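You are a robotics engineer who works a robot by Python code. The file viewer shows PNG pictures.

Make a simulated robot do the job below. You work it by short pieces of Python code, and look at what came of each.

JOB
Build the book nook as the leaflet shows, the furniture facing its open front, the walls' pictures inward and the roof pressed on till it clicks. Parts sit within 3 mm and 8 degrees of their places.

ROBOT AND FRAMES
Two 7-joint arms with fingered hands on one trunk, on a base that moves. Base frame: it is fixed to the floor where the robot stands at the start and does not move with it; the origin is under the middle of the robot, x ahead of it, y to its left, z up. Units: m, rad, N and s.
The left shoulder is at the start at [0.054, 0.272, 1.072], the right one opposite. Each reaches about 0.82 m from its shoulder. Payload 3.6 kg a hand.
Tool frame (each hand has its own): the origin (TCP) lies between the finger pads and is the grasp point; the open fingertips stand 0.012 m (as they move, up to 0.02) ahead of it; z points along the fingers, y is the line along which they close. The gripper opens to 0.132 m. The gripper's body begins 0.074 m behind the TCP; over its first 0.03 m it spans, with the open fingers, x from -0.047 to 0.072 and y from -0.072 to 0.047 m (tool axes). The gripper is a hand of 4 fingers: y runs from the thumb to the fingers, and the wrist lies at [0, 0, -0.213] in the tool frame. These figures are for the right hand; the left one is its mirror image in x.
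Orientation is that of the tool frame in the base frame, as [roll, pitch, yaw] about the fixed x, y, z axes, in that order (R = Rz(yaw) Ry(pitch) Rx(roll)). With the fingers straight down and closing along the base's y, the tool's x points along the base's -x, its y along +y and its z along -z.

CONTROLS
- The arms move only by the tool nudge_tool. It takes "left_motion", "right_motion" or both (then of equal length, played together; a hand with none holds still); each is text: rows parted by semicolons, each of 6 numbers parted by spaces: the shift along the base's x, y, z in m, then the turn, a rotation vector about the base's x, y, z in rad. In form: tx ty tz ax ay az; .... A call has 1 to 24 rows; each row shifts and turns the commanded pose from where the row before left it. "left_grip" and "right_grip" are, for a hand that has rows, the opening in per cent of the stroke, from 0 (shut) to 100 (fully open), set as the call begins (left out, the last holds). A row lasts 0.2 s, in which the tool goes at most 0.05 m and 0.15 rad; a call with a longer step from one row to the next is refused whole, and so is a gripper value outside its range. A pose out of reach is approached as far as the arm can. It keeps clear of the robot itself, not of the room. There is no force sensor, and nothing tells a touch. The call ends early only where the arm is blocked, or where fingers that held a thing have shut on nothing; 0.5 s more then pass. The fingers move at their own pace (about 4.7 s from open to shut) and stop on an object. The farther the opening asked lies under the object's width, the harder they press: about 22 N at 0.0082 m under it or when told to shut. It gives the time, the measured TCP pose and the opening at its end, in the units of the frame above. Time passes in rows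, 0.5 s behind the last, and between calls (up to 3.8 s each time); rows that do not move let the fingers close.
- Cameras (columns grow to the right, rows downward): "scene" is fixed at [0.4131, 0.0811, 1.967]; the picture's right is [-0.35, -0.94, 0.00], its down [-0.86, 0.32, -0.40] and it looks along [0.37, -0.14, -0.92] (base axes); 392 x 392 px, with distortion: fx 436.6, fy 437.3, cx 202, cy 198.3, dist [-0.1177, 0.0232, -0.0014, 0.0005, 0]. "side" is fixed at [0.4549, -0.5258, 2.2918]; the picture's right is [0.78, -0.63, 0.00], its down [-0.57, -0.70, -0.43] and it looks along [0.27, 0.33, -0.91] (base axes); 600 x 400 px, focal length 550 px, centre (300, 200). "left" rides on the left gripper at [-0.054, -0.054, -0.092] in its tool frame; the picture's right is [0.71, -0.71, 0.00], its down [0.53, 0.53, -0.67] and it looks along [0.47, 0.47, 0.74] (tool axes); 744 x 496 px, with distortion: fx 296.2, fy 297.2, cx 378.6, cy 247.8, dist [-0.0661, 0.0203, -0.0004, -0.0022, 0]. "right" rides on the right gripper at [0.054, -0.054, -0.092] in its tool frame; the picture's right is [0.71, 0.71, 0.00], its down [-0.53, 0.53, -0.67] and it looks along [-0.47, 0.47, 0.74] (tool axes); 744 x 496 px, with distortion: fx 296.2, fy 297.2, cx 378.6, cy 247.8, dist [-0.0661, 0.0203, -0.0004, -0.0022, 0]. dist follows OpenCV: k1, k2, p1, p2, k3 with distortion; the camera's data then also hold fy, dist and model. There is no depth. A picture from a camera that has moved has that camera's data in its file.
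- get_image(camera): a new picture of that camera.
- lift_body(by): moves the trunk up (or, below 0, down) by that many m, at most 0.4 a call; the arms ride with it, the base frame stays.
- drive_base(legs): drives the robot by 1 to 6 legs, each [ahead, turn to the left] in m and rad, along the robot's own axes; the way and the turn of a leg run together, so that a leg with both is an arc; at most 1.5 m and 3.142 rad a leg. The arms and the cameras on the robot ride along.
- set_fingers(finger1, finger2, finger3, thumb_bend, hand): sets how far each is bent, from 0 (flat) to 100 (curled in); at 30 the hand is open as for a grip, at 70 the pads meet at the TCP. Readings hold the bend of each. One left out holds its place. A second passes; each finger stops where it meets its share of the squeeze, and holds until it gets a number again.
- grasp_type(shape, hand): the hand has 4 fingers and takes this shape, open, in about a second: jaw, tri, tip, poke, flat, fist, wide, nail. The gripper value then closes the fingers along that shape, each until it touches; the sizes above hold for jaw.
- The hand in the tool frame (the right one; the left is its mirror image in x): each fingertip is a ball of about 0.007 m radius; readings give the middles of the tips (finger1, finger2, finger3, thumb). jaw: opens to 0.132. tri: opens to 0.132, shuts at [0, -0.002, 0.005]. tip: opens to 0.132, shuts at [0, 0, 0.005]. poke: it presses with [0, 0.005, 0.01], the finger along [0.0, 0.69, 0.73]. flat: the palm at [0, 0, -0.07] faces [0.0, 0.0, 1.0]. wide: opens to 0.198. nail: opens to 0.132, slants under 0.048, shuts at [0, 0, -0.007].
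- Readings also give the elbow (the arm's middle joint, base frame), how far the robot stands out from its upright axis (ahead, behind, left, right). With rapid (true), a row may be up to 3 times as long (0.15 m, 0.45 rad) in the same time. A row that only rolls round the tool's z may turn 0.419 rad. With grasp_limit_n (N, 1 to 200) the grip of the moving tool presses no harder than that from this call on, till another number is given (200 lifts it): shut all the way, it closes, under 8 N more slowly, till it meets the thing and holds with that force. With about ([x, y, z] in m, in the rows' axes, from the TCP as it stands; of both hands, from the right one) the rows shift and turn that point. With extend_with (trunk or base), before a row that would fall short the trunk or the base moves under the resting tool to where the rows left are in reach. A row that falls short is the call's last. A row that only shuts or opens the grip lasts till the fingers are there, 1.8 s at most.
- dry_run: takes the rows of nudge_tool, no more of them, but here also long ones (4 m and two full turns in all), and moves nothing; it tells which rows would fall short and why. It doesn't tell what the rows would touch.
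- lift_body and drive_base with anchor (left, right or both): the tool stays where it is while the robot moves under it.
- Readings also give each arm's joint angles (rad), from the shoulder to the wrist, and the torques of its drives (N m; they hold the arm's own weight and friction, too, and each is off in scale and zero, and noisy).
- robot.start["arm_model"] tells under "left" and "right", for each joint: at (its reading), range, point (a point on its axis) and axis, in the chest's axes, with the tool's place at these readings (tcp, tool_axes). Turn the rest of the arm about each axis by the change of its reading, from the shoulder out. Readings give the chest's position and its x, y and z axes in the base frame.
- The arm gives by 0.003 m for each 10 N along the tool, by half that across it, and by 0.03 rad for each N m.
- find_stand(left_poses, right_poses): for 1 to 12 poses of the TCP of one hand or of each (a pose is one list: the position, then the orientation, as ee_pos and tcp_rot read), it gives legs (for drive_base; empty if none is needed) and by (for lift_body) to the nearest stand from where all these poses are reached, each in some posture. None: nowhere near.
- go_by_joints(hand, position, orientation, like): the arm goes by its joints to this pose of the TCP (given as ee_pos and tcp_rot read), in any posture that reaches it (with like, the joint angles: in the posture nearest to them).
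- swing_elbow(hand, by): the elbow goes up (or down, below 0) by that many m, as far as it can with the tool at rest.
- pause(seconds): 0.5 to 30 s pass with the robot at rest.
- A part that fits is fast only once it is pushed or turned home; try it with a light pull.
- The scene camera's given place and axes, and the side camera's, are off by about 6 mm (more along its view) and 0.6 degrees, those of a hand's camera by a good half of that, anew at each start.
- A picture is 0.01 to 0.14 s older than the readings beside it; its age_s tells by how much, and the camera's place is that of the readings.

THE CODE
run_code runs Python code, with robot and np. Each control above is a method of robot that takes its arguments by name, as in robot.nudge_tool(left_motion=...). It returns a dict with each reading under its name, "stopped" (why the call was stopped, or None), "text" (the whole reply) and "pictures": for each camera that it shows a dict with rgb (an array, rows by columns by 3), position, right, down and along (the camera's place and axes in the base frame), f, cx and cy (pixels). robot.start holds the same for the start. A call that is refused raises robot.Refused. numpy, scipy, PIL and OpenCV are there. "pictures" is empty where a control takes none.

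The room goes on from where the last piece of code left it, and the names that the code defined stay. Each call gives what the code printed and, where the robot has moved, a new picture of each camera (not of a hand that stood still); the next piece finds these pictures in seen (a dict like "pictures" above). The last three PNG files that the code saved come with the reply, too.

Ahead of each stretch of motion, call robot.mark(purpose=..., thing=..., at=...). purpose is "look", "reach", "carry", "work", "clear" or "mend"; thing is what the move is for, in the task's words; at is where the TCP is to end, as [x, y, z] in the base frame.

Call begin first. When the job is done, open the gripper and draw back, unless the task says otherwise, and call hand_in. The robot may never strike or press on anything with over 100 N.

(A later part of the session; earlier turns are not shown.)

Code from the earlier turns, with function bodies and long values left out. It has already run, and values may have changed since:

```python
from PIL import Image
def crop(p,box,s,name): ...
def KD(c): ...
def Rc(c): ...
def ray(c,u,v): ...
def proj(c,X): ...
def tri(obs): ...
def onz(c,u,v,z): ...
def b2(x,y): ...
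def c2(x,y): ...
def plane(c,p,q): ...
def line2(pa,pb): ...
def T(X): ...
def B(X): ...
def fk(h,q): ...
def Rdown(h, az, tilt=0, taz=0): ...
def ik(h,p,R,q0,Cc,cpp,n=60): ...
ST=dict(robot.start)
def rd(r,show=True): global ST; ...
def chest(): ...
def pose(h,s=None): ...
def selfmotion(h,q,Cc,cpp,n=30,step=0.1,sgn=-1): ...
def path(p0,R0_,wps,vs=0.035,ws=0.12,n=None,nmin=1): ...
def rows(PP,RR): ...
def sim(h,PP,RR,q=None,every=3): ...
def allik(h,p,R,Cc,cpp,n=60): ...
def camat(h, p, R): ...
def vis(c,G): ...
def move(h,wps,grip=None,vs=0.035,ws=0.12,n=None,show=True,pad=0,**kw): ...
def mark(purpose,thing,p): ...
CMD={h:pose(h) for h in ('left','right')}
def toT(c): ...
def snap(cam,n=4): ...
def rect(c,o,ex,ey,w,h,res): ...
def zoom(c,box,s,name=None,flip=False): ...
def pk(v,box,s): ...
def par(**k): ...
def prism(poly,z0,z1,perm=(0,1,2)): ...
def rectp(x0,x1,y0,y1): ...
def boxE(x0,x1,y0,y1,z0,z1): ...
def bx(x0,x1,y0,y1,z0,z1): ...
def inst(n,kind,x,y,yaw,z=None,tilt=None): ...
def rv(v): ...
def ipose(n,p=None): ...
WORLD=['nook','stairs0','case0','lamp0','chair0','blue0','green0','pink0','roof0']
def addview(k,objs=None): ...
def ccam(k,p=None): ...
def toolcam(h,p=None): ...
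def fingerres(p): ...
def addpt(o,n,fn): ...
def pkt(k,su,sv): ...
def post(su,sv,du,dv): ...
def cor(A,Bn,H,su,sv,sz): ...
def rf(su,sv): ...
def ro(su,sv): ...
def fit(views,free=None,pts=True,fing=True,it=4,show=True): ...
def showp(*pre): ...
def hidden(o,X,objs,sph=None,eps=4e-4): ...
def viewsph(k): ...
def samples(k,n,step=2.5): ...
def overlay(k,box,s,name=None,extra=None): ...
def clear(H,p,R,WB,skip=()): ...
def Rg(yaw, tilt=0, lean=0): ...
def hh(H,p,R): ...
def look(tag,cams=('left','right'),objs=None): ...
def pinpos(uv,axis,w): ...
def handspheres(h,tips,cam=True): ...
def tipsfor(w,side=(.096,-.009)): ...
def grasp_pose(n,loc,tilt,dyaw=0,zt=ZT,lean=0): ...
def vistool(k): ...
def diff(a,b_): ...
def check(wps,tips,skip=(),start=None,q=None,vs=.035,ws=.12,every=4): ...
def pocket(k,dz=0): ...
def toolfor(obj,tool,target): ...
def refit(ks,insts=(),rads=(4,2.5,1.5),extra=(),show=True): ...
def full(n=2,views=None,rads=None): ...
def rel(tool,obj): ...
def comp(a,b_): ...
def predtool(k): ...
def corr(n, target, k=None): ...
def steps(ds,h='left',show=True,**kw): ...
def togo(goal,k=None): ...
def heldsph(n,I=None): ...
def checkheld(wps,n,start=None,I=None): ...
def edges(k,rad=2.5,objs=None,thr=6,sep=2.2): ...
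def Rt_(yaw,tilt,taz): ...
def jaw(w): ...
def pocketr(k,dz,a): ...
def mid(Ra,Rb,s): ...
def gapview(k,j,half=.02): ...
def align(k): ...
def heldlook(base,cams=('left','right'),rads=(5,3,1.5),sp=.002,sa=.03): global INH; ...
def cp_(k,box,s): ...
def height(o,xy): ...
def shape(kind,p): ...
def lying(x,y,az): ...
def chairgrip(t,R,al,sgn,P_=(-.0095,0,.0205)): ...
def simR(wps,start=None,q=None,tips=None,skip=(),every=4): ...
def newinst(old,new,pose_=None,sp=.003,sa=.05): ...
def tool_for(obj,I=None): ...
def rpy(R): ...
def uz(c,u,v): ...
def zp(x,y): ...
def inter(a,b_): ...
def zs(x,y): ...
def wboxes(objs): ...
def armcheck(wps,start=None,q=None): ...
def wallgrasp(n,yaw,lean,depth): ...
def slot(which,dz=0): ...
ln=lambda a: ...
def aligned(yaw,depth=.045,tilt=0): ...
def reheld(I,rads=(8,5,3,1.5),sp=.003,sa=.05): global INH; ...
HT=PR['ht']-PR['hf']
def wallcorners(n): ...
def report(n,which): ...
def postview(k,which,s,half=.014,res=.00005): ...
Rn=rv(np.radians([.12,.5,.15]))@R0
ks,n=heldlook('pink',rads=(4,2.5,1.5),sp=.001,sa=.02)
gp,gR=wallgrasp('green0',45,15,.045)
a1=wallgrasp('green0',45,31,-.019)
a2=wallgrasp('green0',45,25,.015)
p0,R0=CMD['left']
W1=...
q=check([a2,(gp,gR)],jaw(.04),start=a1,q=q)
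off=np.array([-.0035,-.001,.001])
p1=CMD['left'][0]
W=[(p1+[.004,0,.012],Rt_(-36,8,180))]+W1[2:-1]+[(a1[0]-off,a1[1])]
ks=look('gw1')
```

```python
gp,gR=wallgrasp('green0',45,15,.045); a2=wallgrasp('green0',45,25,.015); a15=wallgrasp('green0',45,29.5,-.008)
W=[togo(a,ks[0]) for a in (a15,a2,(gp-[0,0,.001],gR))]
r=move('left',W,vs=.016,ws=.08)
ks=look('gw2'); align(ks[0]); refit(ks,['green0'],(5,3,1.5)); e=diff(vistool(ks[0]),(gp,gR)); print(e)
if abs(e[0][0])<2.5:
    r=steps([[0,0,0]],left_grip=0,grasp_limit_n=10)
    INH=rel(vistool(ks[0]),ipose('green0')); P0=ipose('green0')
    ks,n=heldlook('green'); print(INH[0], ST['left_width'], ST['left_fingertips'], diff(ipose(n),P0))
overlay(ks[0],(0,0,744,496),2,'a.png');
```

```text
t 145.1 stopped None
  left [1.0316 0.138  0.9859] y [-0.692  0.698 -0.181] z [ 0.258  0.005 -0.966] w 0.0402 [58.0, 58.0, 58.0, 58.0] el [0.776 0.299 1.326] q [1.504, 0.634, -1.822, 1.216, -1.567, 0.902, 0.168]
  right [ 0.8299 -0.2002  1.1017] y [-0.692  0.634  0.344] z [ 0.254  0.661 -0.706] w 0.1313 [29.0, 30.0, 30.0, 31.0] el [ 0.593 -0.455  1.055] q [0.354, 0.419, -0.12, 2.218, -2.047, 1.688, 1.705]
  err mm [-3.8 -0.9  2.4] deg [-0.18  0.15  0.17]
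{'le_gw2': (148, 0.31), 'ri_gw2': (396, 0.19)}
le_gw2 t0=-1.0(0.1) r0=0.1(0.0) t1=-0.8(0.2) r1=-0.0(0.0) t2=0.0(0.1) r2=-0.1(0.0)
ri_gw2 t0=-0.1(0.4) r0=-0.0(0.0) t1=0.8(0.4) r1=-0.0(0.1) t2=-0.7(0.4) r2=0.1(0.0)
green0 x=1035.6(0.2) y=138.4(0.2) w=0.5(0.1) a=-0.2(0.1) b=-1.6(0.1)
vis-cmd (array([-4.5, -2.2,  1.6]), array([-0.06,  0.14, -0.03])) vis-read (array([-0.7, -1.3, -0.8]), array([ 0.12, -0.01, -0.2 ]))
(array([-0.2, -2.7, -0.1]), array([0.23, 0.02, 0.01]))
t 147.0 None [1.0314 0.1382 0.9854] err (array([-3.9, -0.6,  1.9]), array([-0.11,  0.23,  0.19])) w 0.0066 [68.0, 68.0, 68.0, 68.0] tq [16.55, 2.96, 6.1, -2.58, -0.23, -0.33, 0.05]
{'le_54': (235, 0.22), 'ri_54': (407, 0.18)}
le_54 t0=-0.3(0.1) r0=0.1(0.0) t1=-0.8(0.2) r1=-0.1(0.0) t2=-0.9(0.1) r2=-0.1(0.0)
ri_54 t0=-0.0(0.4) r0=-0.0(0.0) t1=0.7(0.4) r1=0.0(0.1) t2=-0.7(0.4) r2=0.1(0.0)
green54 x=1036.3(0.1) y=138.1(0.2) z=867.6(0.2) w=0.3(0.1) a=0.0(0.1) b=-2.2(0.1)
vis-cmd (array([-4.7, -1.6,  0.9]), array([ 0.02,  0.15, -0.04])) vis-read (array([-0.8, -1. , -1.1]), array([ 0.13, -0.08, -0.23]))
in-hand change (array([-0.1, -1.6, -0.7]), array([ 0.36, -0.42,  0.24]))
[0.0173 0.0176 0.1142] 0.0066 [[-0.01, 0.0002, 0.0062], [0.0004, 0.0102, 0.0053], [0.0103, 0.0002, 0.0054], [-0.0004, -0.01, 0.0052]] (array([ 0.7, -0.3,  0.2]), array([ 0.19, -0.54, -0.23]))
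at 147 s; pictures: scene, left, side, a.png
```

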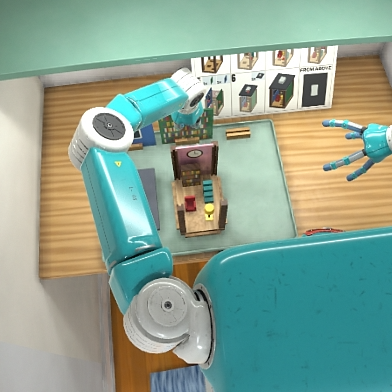

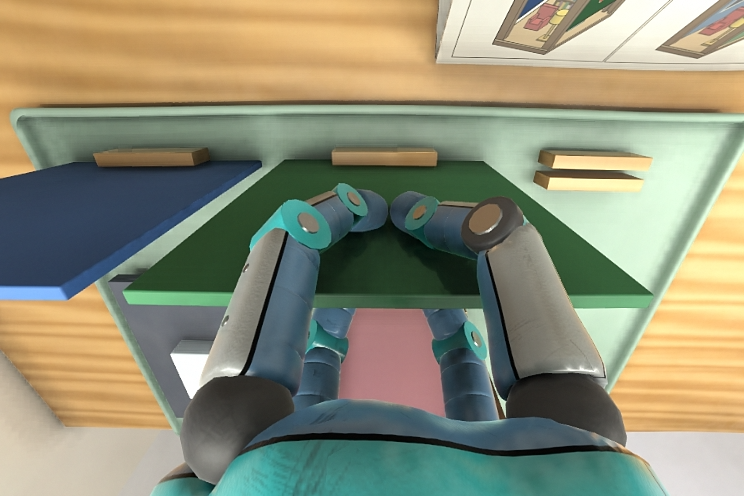

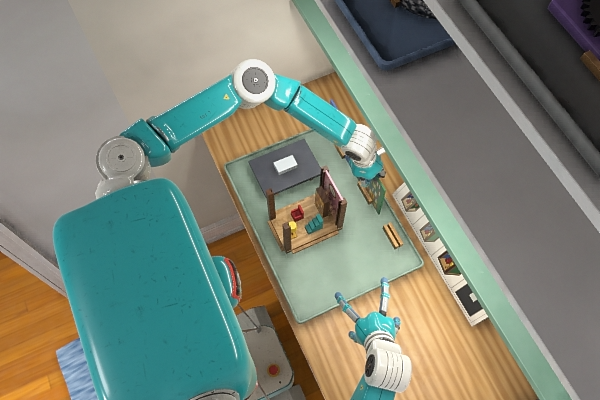

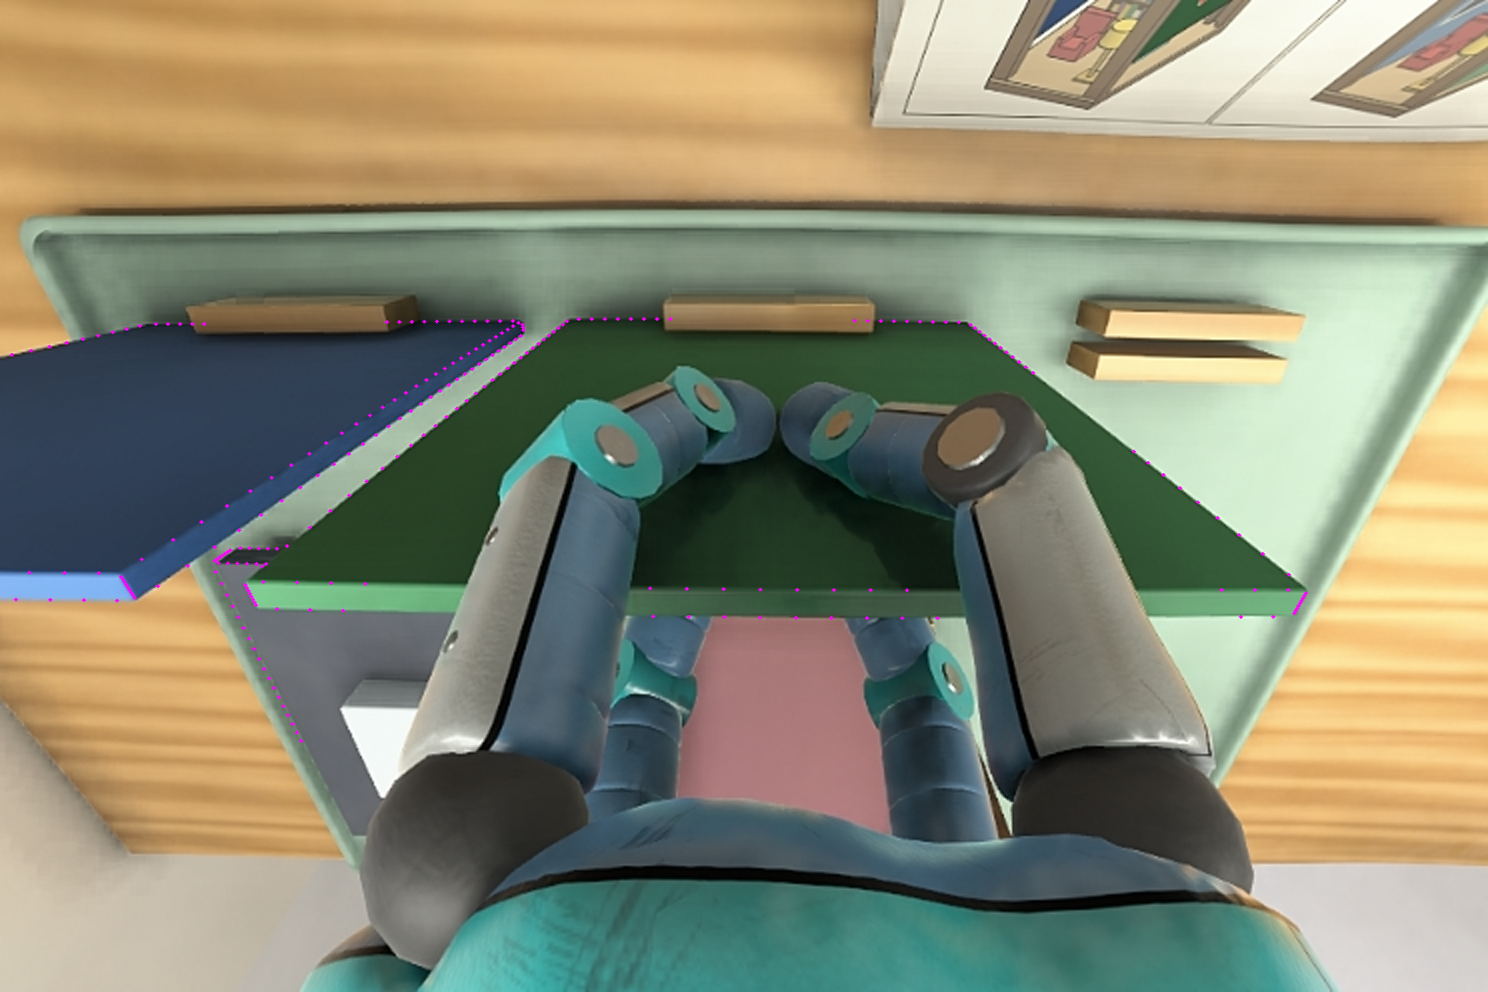

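```python
p0,R0=CMD['left']; off=vistool(ks[0])[0]-p0
W=[(p0+[-.0006,0,.012],ln(.5)@R0),(p0+[-.007,0,.031],ln(4)@R0)]
check([(a+off,b_) for a,b_ in W],jaw(.009),skip=(n,),start=(p0+off,R0)); armcheck([(a+off,b_) for a,b_ in W],start=(p0+off,R0))
INH=aligned(45,.045,3)
mark('carry','green side wall',tool_for(slot('green'))[0])
r=move('left',W,vs=.009)
ks,n=heldlook('green',rads=(10,6,3,1.5),sp=.003,sa=.05); print(INH[0], ST['left_width'], ST['left_fingertips'], diff(ipose(n),P0))
overlay(ks[0],(0,0,744,496),2,'a.png');
```

```text
clear [(0.0073, 5, 1.0, 'shelf'), (0.0501, 4, 0.0, 'pinkF'), (0.0506, 1, 1.0, 'nook'), (0.0559, 0, 0.0, 'blue0'), (0.0825, 2, 0.0, 'stands')]
  elbow max [0.778 0.316 1.353] min [0.773 0.3   1.324] end [0.773 0.316 1.353] q [ 1.57  0.7  -1.85  1.38 -1.67  0.87  0.32] qmax [ 1.57  0.7  -1.82  1.38 -1.57  0.9   0.32] qmin [ 1.5   0.62 -1.85  1.21 -1.67  0.87  0.17] ikerr 0.0001
  arm [(0.0214, 7, 0.75, 'shelf'), (0.1538, 8, 1.0, 'grey'), (0.1744, 8, 1.0, 'lwall')]
t 148.4 stopped None
  left [1.0261 0.1387 1.0159] y [-0.674  0.702 -0.231] z [ 0.328  0.004 -0.945] w 0.0066 [68.0, 69.0, 69.0, 68.0] el [0.773 0.315 1.356] q [1.59, 0.703, -1.874, 1.377, -1.642, 0.859, 0.304]
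  right [ 0.8298 -0.2001  1.1018] y [-0.692  0.634  0.344] z [ 0.254  0.661 -0.706] w 0.1313 [29.0, 30.0, 30.0, 31.0] el [ 0.596 -0.453  1.056] q [0.356, 0.419, -0.119, 2.218, -2.046, 1.691, 1.709]
  err mm [-2.2 -0.1  1.4] deg [-0.16 -0.02 -0.14]
{'le_55': (236, 0.21), 'ri_55': (456, 0.2)}
le_55 t0=-0.6(0.1) r0=0.0(0.1) t1=-0.3(0.2) r1=-0.1(0.0) t2=0.6(0.2) r2=-0.1(0.0)
ri_55 t0=-0.2(0.3) r0=-0.0(0.0) t1=0.6(0.4) r1=-0.0(0.0) t2=-0.6(0.4) r2=0.1(0.0)
green55 x=1059.6(0.2) y=136.8(0.3) z=902.8(0.2) w=-0.3(0.1) a=-0.4(0.1) b=-17.4(0.1)
vis-cmd (array([-3.2, -1.9, -0. ]), array([-0.21,  0.05, -0.29])) vis-read (array([-1. , -1.8, -1.5]), array([-0.05,  0.07, -0.14]))
in-hand change (array([-1.2, -1.7, -1.2]), array([ 1.29, -0.55,  0.5 ]))
[0.003  0.0025 0.1167] 0.0066 [[-0.0087, 0.0003, 0.0052], [0.0003, 0.0089, 0.0062], [0.0092, -0.0002, 0.0053], [0.0001, -0.0088, 0.0045]] (array([24. , -1.7, 35.4]), array([ -0.09, -15.74,  -0.78]))
at 148 s; pictures: scene, left, side, a.png
```

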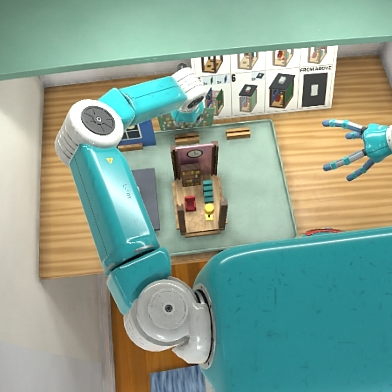

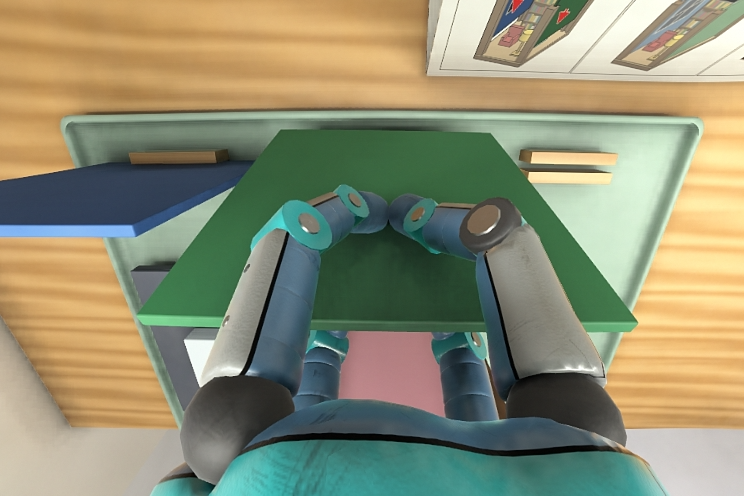

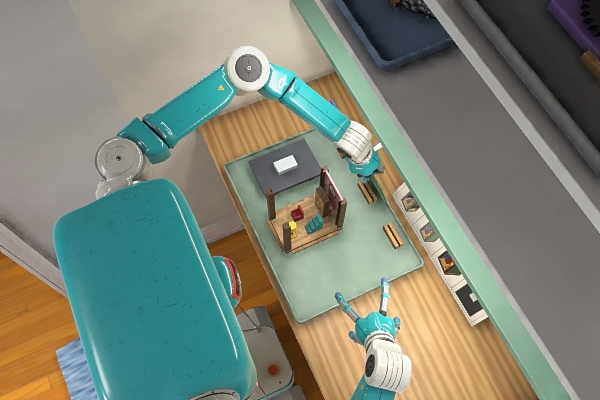

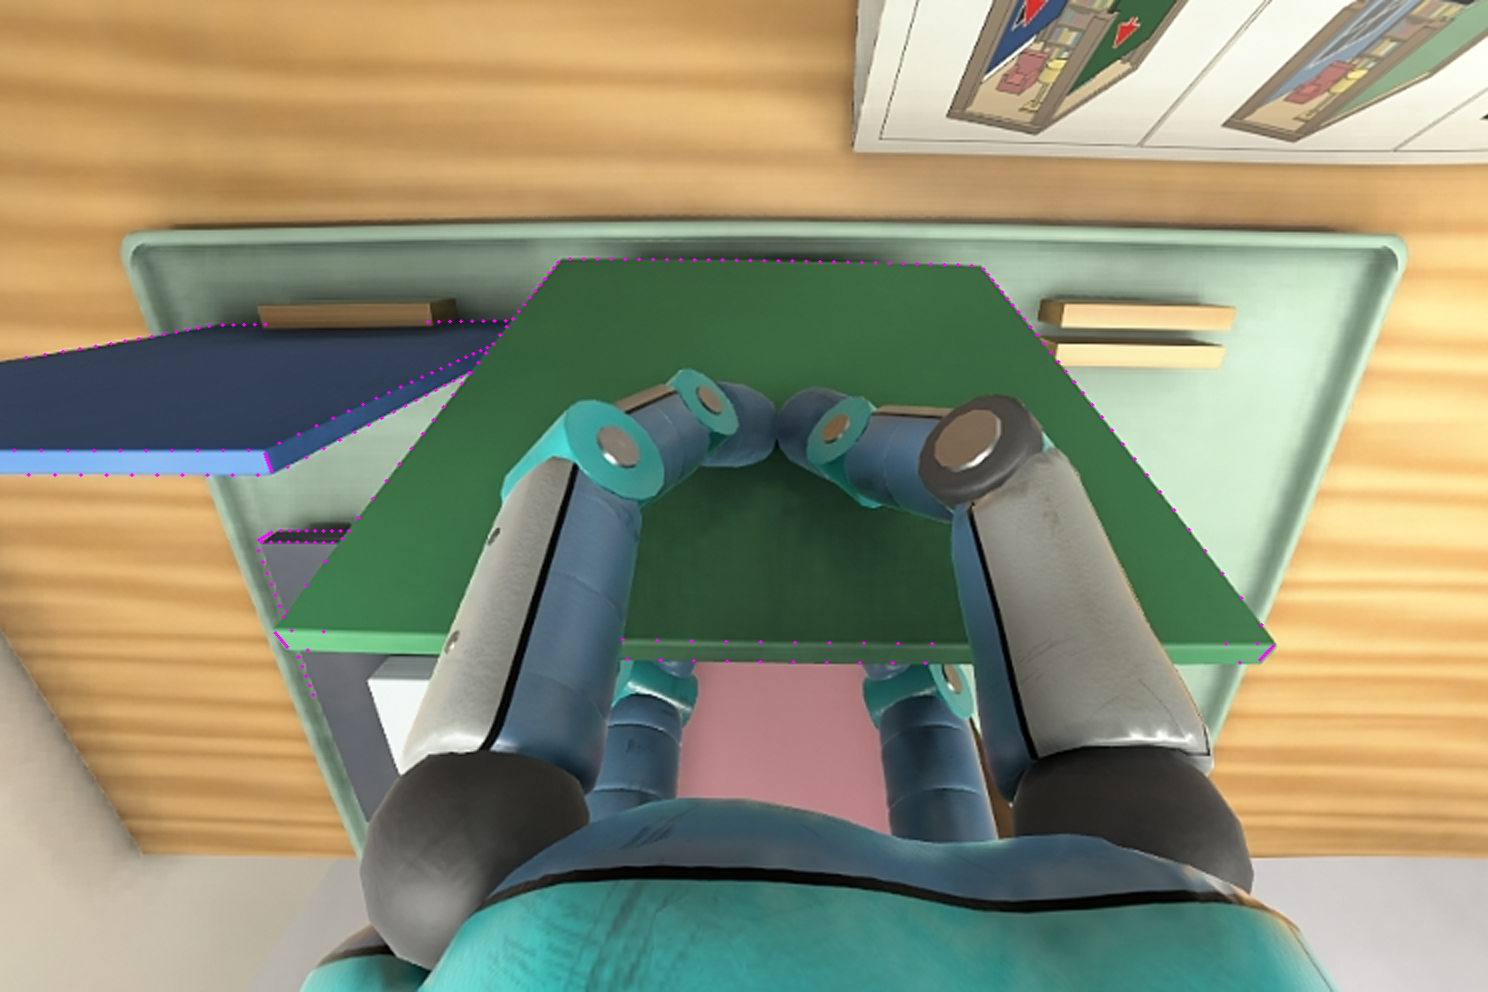

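```python
gl=tool_for(slot('green',HT)); print(gl); p0,R0=CMD['left']
R3=ln(6)@R0
W=[((.997,.137,1.043),ln(5)@R0),((.947,.135,1.105),ln(8.5)@R0),((.896,.128,1.168),mid(R3,gl[1],.05)),((.856,.103,1.19),mid(R3,gl[1],.5)),(gl[0]+[.003,.002,.022],gl[1]),(gl[0]+[.003,.001,.006],gl[1])]
q=check(W,jaw(.009),skip=(n,)); check(W[1:],jaw(.009),skip=(n,),start=W[0]); armcheck(W); checkheld(W,n);
g2=tool_for(slot('green')); check([g2],jaw(.009),skip=(n,),start=gl,q=q); print(clear(handspheres('left',jaw(.04)),*g2,wboxes(WORLD),(n,))[:3])
```

```text
(array([0.8364, 0.0768, 1.1596]), array([[-0.7184,  0.6955,  0.0092],
       [ 0.6951,  0.7183, -0.0296],
       [-0.0272, -0.0149, -0.9995]]))
  clear [(0.0052, 5, 0.0, 'shelf'), (0.0299, 1, 0.08, 'nook'), (0.0352, 1, 0.08, 'pinkF'), (0.0609, 0, 0.0, 'blue0'), (0.0918, 1, 0.05, 'caseF')]
  elbow max [0.774 0.381 1.487] min [0.696 0.312 1.354] end [0.734 0.342 1.46 ] q [ 1.89  0.91 -1.69  1.93 -1.23  1.22 -1.05] qmax [ 2.    1.08 -1.68  2.13 -1.2   1.24  0.75] qmin [ 1.58  0.69 -1.92  1.35 -1.92  0.84 -1.06] ikerr 0.0002
  clear [(0.011, 6, 0.19, 'shelf'), (0.0301, 1, 0.03, 'nook'), (0.0351, 1, 0.03, 'pinkF'), (0.0782, 0, 0.0, 'blue0'), (0.0925, 1, 0.0, 'caseF')]
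  elbow max [0.762 0.38  1.49 ] min [0.696 0.332 1.39 ] end [0.734 0.341 1.462] q [ 1.89  0.9  -1.7   1.93 -1.22  1.21 -1.05] qmax [ 2.01  1.08 -1.69  2.13 -1.19  1.23  0.77] qmin [ 1.68  0.79 -1.94  1.63 -1.92  0.84 -1.06] ikerr 0.0002
  arm [(0.0194, 7, 0.0, 'shelf'), (0.0988, 8, 0.98, 'grey'), (0.1085, 8, 0.47, 'lwall')]
  held [(17, 'blue0'), (18, 'blue0'), (18, 'blue0'), (19, 'blue0'), (20, 'blue0'), (25, 'blue0'), (32, 'blue0'), (43, 'blue0'), (36, 'nook'), (30, 'nook'), (20, 'nook'), (18, 'nook'), (20, 'nook'), (24, 'nook'), (30, 'nook'), (34, 'nook'), (37, 'pinkF'), (38, 'pinkF'), (39, 'pinkF'), (38, 'pinkF'), (38, 'pinkF'), (36, 'pinkF'), (34, 'nook'), (28, 'nook'), (25, 'nook'), (23, 'nook'), (22, 'nook'), (6, 'nook')]
  clear [(0.0356, 2, 0.91, 'nook'), (0.0382, 1, 1.0, 'pinkF'), (0.0441, 1, 1.0, 'caseF'), (0.0485, 2, 1.0, 'lampF'), (0.0547, 1, 1.0, 'stairs13')]
  elbow max [0.77  0.341 1.458] min [0.736 0.318 1.37 ] end [0.77  0.318 1.37 ] q [ 1.63  0.73 -1.87  1.87 -1.57  0.96 -0.91] qmax [ 1.88  0.9  -1.7   1.95 -1.24  1.2  -0.91] qmin [ 1.63  0.73 -1.87  1.87 -1.57  0.96 -1.03] ikerr 0.0002
[(0.0314, 1, 'pinkF'), (0.0328, 1, 'caseF'), (0.0337, 2, 'nook')]
at 148 s; pictures: none, as the robot has not moved
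```

```python
W[1]=((.944,.135,1.103),W[1][1]); W[2]=((.895,.128,1.167),W[2][1])
r=move('left',W,vs=.026,ws=.11)
ks,n=heldlook('green',rads=(8,5,3,1.5),sa=.05); report(n,'green')
overlay(ks[0],(230,50,540,200),5,'a.png'); overlay(ks[1],(330,170,530,330),6,'b.png')
Image.fromarray(np.hstack([postview(ks[0],'green',1),postview(ks[0],'green',-1)])).save('c.png')
```

```text
t 153.7 stopped None
  left [0.8368 0.0788 1.167 ] y [ 0.698  0.716 -0.017] z [ 0.005 -0.028 -1.   ] w 0.0062 [68.0, 69.0, 69.0, 68.0] el [0.738 0.345 1.456] q [1.871, 0.911, -1.66, 1.939, -1.234, 1.243, -1.04]
  right [ 0.8297 -0.2001  1.1018] y [-0.692  0.634  0.344] z [ 0.254  0.661 -0.706] w 0.1313 [29.0, 30.0, 30.0, 31.0] el [ 0.596 -0.449  1.054] q [0.356, 0.419, -0.119, 2.218, -2.046, 1.689, 1.707]
  err mm [-2.6  1.   1.4] deg [ 0.1   0.24 -0.22]
{'le_56': (456, 0.14), 'ri_56': (473, 0.18)}
le_56 t0=-1.0(0.2) r0=0.0(0.0) t1=0.4(0.2) r1=0.1(0.0) t2=-0.0(0.2) r2=-0.1(0.0)
ri_56 t0=-0.2(0.3) r0=-0.0(0.0) t1=1.1(0.3) r1=-0.0(0.0) t2=-0.5(0.4) r2=0.1(0.0)
green56 x=837.0(0.1) y=77.8(0.1) z=1049.2(0.2) w=-90.0(0.1) a=0.2(0.1) b=0.1(0.1)
vis-cmd (array([-2.5, -0.8,  0.3]), array([ 0.02,  0.25, -0.25])) vis-read (array([ 0.1, -1.7, -1.1]), array([-0.07,  0.01, -0.04]))
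in-hand change (array([ 0.3,  0.2, -0.1]), array([-0.23,  0.08,  0.17]))
corners (normal,along,z) mm [array([-1.16, -0.01,  6.59]), array([-0.08, -0.02,  6.25])] pose (array([-0. ,  0.6,  6.4]), array([ 0.24,  0.13, -0.42]))
at 154 s; pictures: scene, left, side, a.png, b.png, c.png
```

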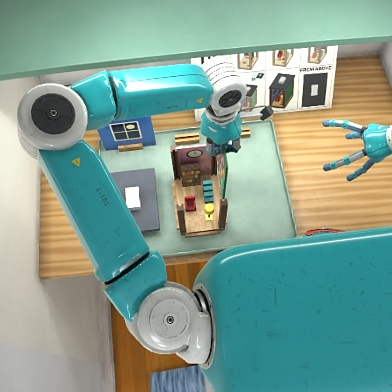

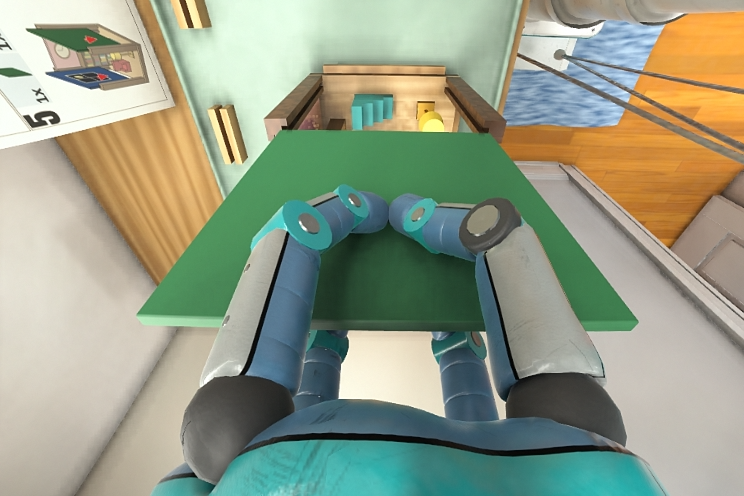

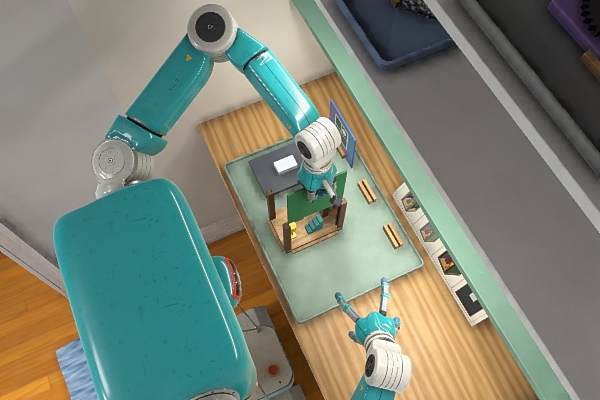

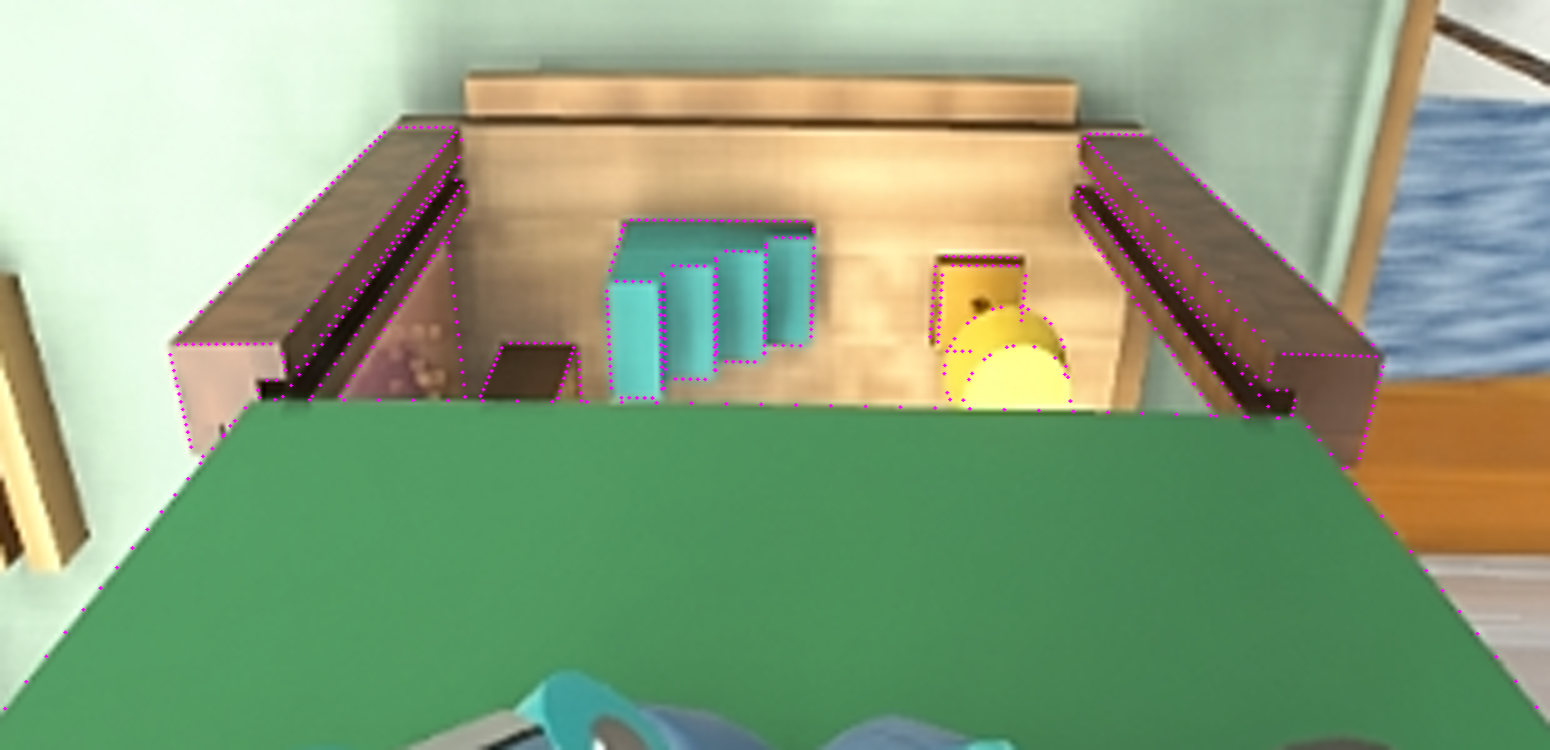

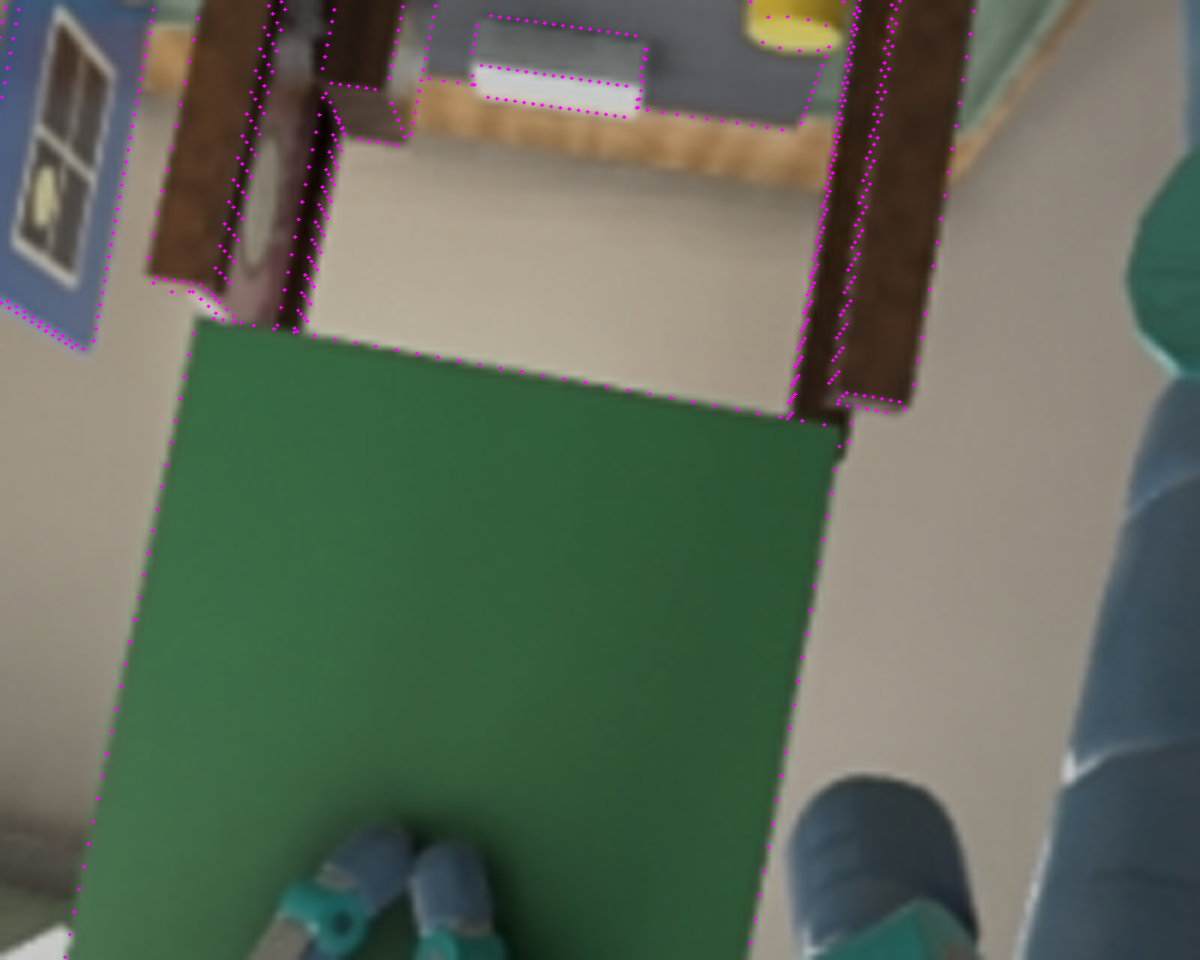

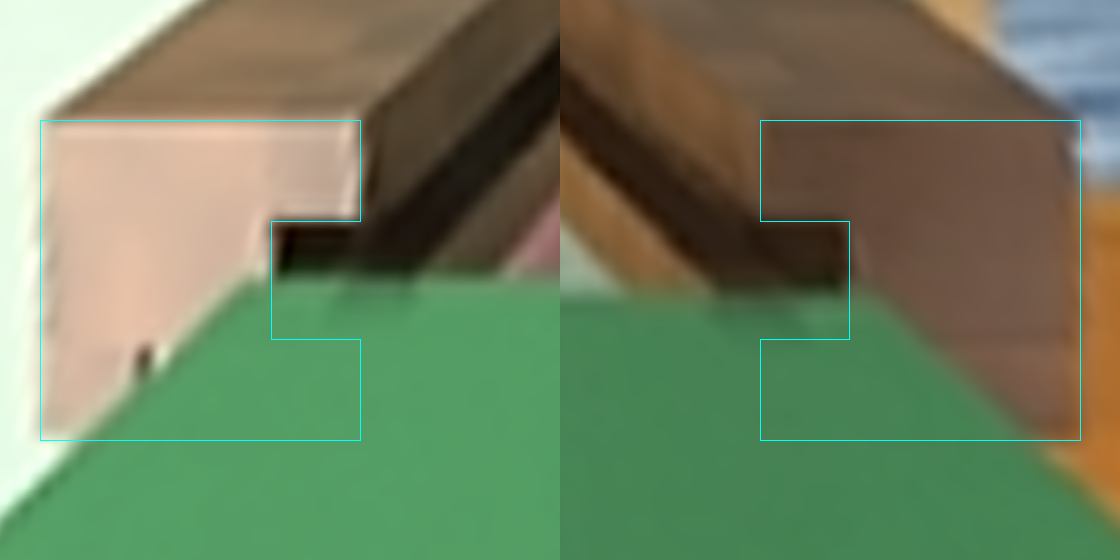

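```python
p0,R0=CMD['left']
r=move('left',[(p0+[0,-.0003,-.0048],rv(np.radians([0,0,.42]))@R0)],n=3,show=False)
ks,n=heldlook('green',rads=(3,2,1.5),sp=.001,sa=.01); report(n,'green')
Image.fromarray(np.hstack([postview(ks[0],'green',1),postview(ks[0],'green',-1)])).save('c.png')
```

```text
err mm [-1.1 -0.2  0.5] deg [-0.07  0.16 -0.01]
{'le_57': (439, 0.14), 'ri_57': (468, 0.18)}
le_57 t0=0.5(0.2) r0=-0.1(0.0) t1=-1.1(0.2) r1=0.0(0.0) t2=-1.0(0.2) r2=0.0(0.0)
ri_57 t0=-0.3(0.3) r0=-0.1(0.0) t1=1.0(0.3) r1=-0.0(0.0) t2=-0.5(0.4) r2=0.1(0.0)
green57 x=836.8(0.1) y=77.2(0.1) z=1044.2(0.2) w=-89.4(0.1) a=0.2(0.1) b=0.1(0.1)
vis-cmd (array([-2.7, -0.9,  0.1]), array([-0.06,  0.23, -0.12])) vis-read (array([-1.6, -0.7, -0.4]), array([ 0.  ,  0.07, -0.11]))
in-hand change (array([-0.,  0., -0.]), array([ 0.01,  0.01, -0.03]))
corners (normal,along,z) mm [array([ 0.17, -0.2 ,  1.62]), array([-0.26, -0.2 ,  1.29])] pose (array([-0.2,  0. ,  1.5]), array([0.16, 0.13, 0.17]))
at 155 s; pictures: scene, left, side, c.png
```

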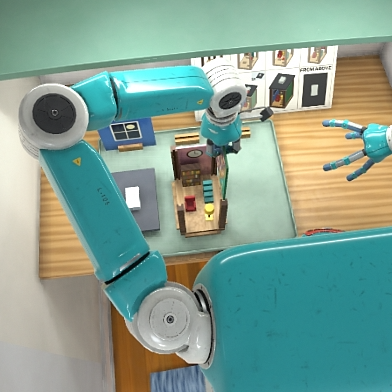

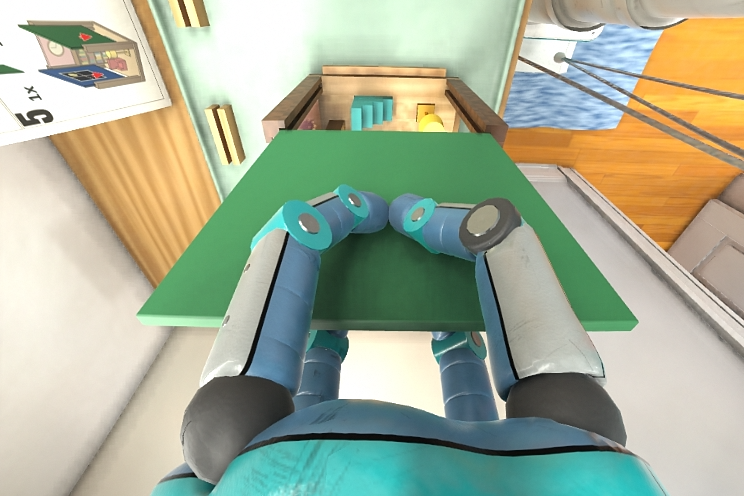

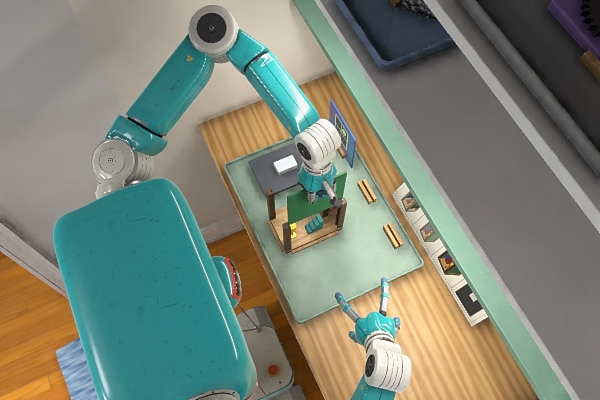

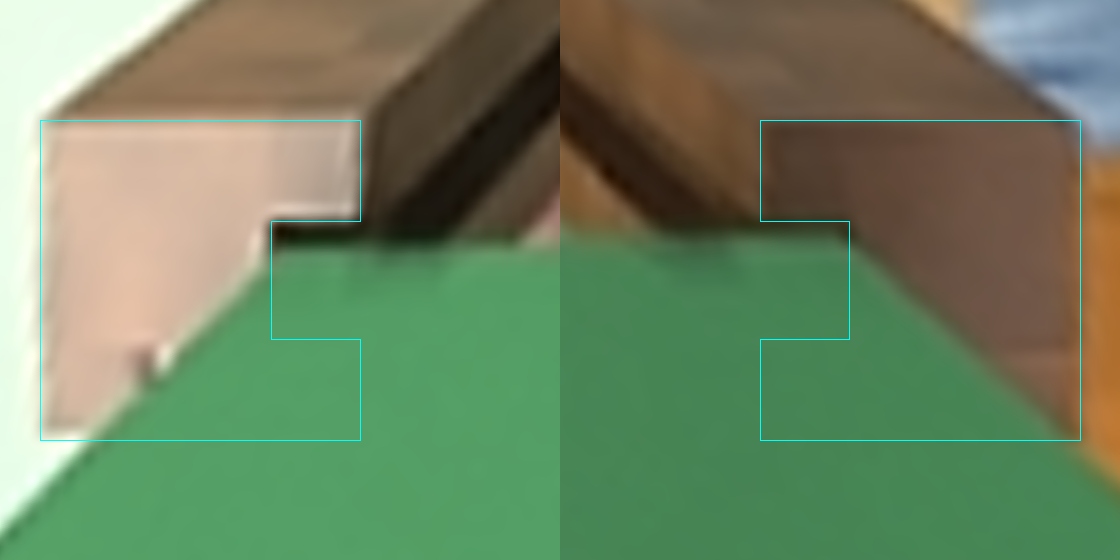

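```python
r=steps([[0.0001,0,-.001],[0,0,-.001],[0,0,-.001],[0,0,-.001],[0,0,-.0012]])
ks,n=heldlook('green',rads=(3,2,1.5),sp=.001,sa=.01); report(n,'green')
Image.fromarray(np.hstack([postview(ks[0],'green',1),postview(ks[0],'green',-1)])).save('c.png')
```

```text
t 156.3 None [0.8387 0.0786 1.1564] err (array([-0.8,  1.1,  0.8]), array([-0.15,  0.15, -0.12])) w 0.0063 [68.0, 69.0, 69.0, 68.0] tq [13.17, 1.63, 6.05, -2.04, 0.15, 0.05, 0.11]
{'le_58': (437, 0.15), 'ri_58': (465, 0.18)}
le_58 t0=-0.1(0.2) r0=-0.0(0.0) t1=-0.4(0.2) r1=0.1(0.0) t2=-0.6(0.2) r2=-0.0(0.0)
ri_58 t0=-0.2(0.3) r0=-0.0(0.0) t1=1.0(0.3) r1=-0.0(0.0) t2=-0.5(0.4) r2=0.1(0.0)
green58 x=837.1(0.1) y=77.4(0.1) z=1039.1(0.2) w=-89.5(0.1) a=-0.3(0.1) b=0.5(0.1)
vis-cmd (array([-1.9,  0.2,  0.1]), array([-0.11,  0.24, -0.08])) vis-read (array([-1. , -0.9, -0.7]), array([0.04, 0.08, 0.04]))
in-hand change (array([-0.1, -1. , -0.1]), array([ 0.54, -0.03,  0.11]))
corners (normal,along,z) mm [array([-0.13,  0.07, -3.01]), array([-0.32,  0.06, -4.26])] pose (array([ 0.1,  0.2, -3.6]), array([-0.3 ,  0.49,  0.08]))
at 156 s; pictures: scene, left, side, c.png
```

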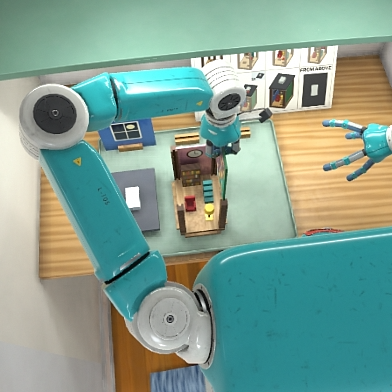

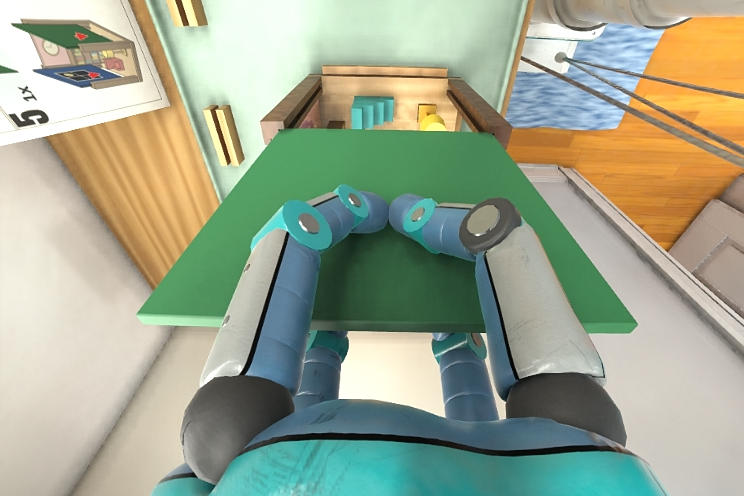

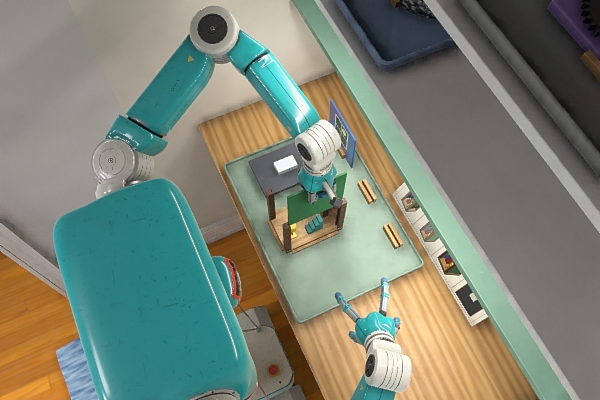

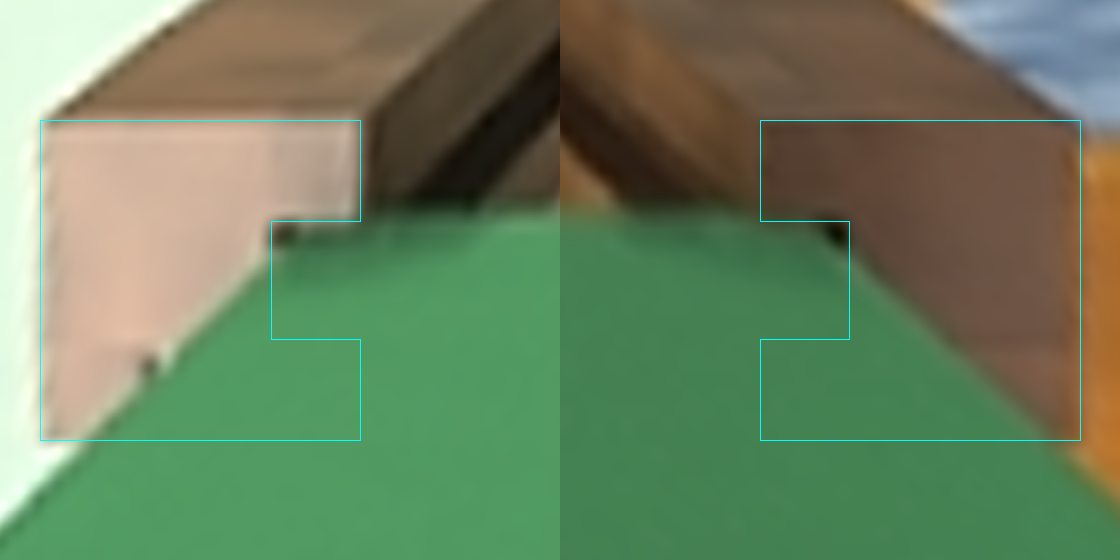

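```python
p0,R0=CMD['left']; Rn=rv(np.radians([0,-.35,0]))@R0
ds=np.array([5,9]+[13]*9+[10,7,4.5,3])*1e-3; print(ds.sum())
zz=np.r_[0,np.cumsum(ds)]; f=np.clip(zz/.025,0,1)
PP=p0+np.outer(f,[.0002,-.0006,0])-np.outer(zz,[0,0,1]); RR=[mid(R0,Rn,s) for s in f]
r=rd(robot.nudge_tool(left_motion=';'.join(rows(PP,RR)))); CMD['left']=(PP[-1],RR[-1]) if not r['stopped'] else pose('left')
ks,n=heldlook('green',rads=(4,2.5,1.5),sp=.001,sa=.02); print(diff(ipose(n),slot('green')),ST['left_joint torques'])
overlay(ks[0],(0,0,744,496),2,'a.png'); overlay(ks[1],(340,80,520,260),5,'b.png');
```

```text
0.15550000000000003
t 159.8 stopped None
  left [0.8363 0.0771 1.0015] y [ 0.691  0.723 -0.014] z [ 0.013 -0.031 -0.999] w 0.0063 [68.0, 69.0, 69.0, 68.0] el [0.77  0.322 1.37 ] q [1.62, 0.738, -1.85, 1.883, -1.58, 0.981, -0.901]
  right [ 0.8298 -0.2     1.1018] y [-0.692  0.634  0.344] z [ 0.254  0.661 -0.706] w 0.1313 [29.0, 30.0, 30.0, 31.0] el [ 0.594 -0.45   1.052] q [0.358, 0.419, -0.119, 2.218, -2.046, 1.691, 1.709]
{'le_59': (432, 0.18), 'ri_59': (223, 0.16)}
le_59 t0=-1.3(0.1) r0=-0.1(0.0) t1=-0.2(0.0) r1=-0.0(0.0) t2=0.0(0.0) r2=-0.1(0.0)
ri_59 t0=-0.5(0.3) r0=-0.0(0.1) t1=0.7(0.4) r1=-0.1(0.1) t2=-0.1(0.5) r2=0.1(0.0)
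green59 x=837.0(0.2) y=76.6(0.1) z=884.3(0.1) w=-89.5(0.2) a=0.1(0.1) b=-0.1(0.2)
vis-cmd (array([-3.3, -0.4,  0.6]), array([-0.15,  0.1 , -0.17])) vis-read (array([ 0.1, -0.7, -0.8]), array([-0.05, -0.04, -0.11]))
in-hand change (array([ 0.3,  0.5, -0.2]), array([-0.38,  0.24, -0.03]))
(array([-0. , -0.6,  1.3]), array([ 0.1 , -0.09,  0.03])) [13.52, 2.01, 5.6, -0.74, 0.14, -0.05, 0.11]
at 160 s; pictures: scene, left, side, a.png, b.png
```

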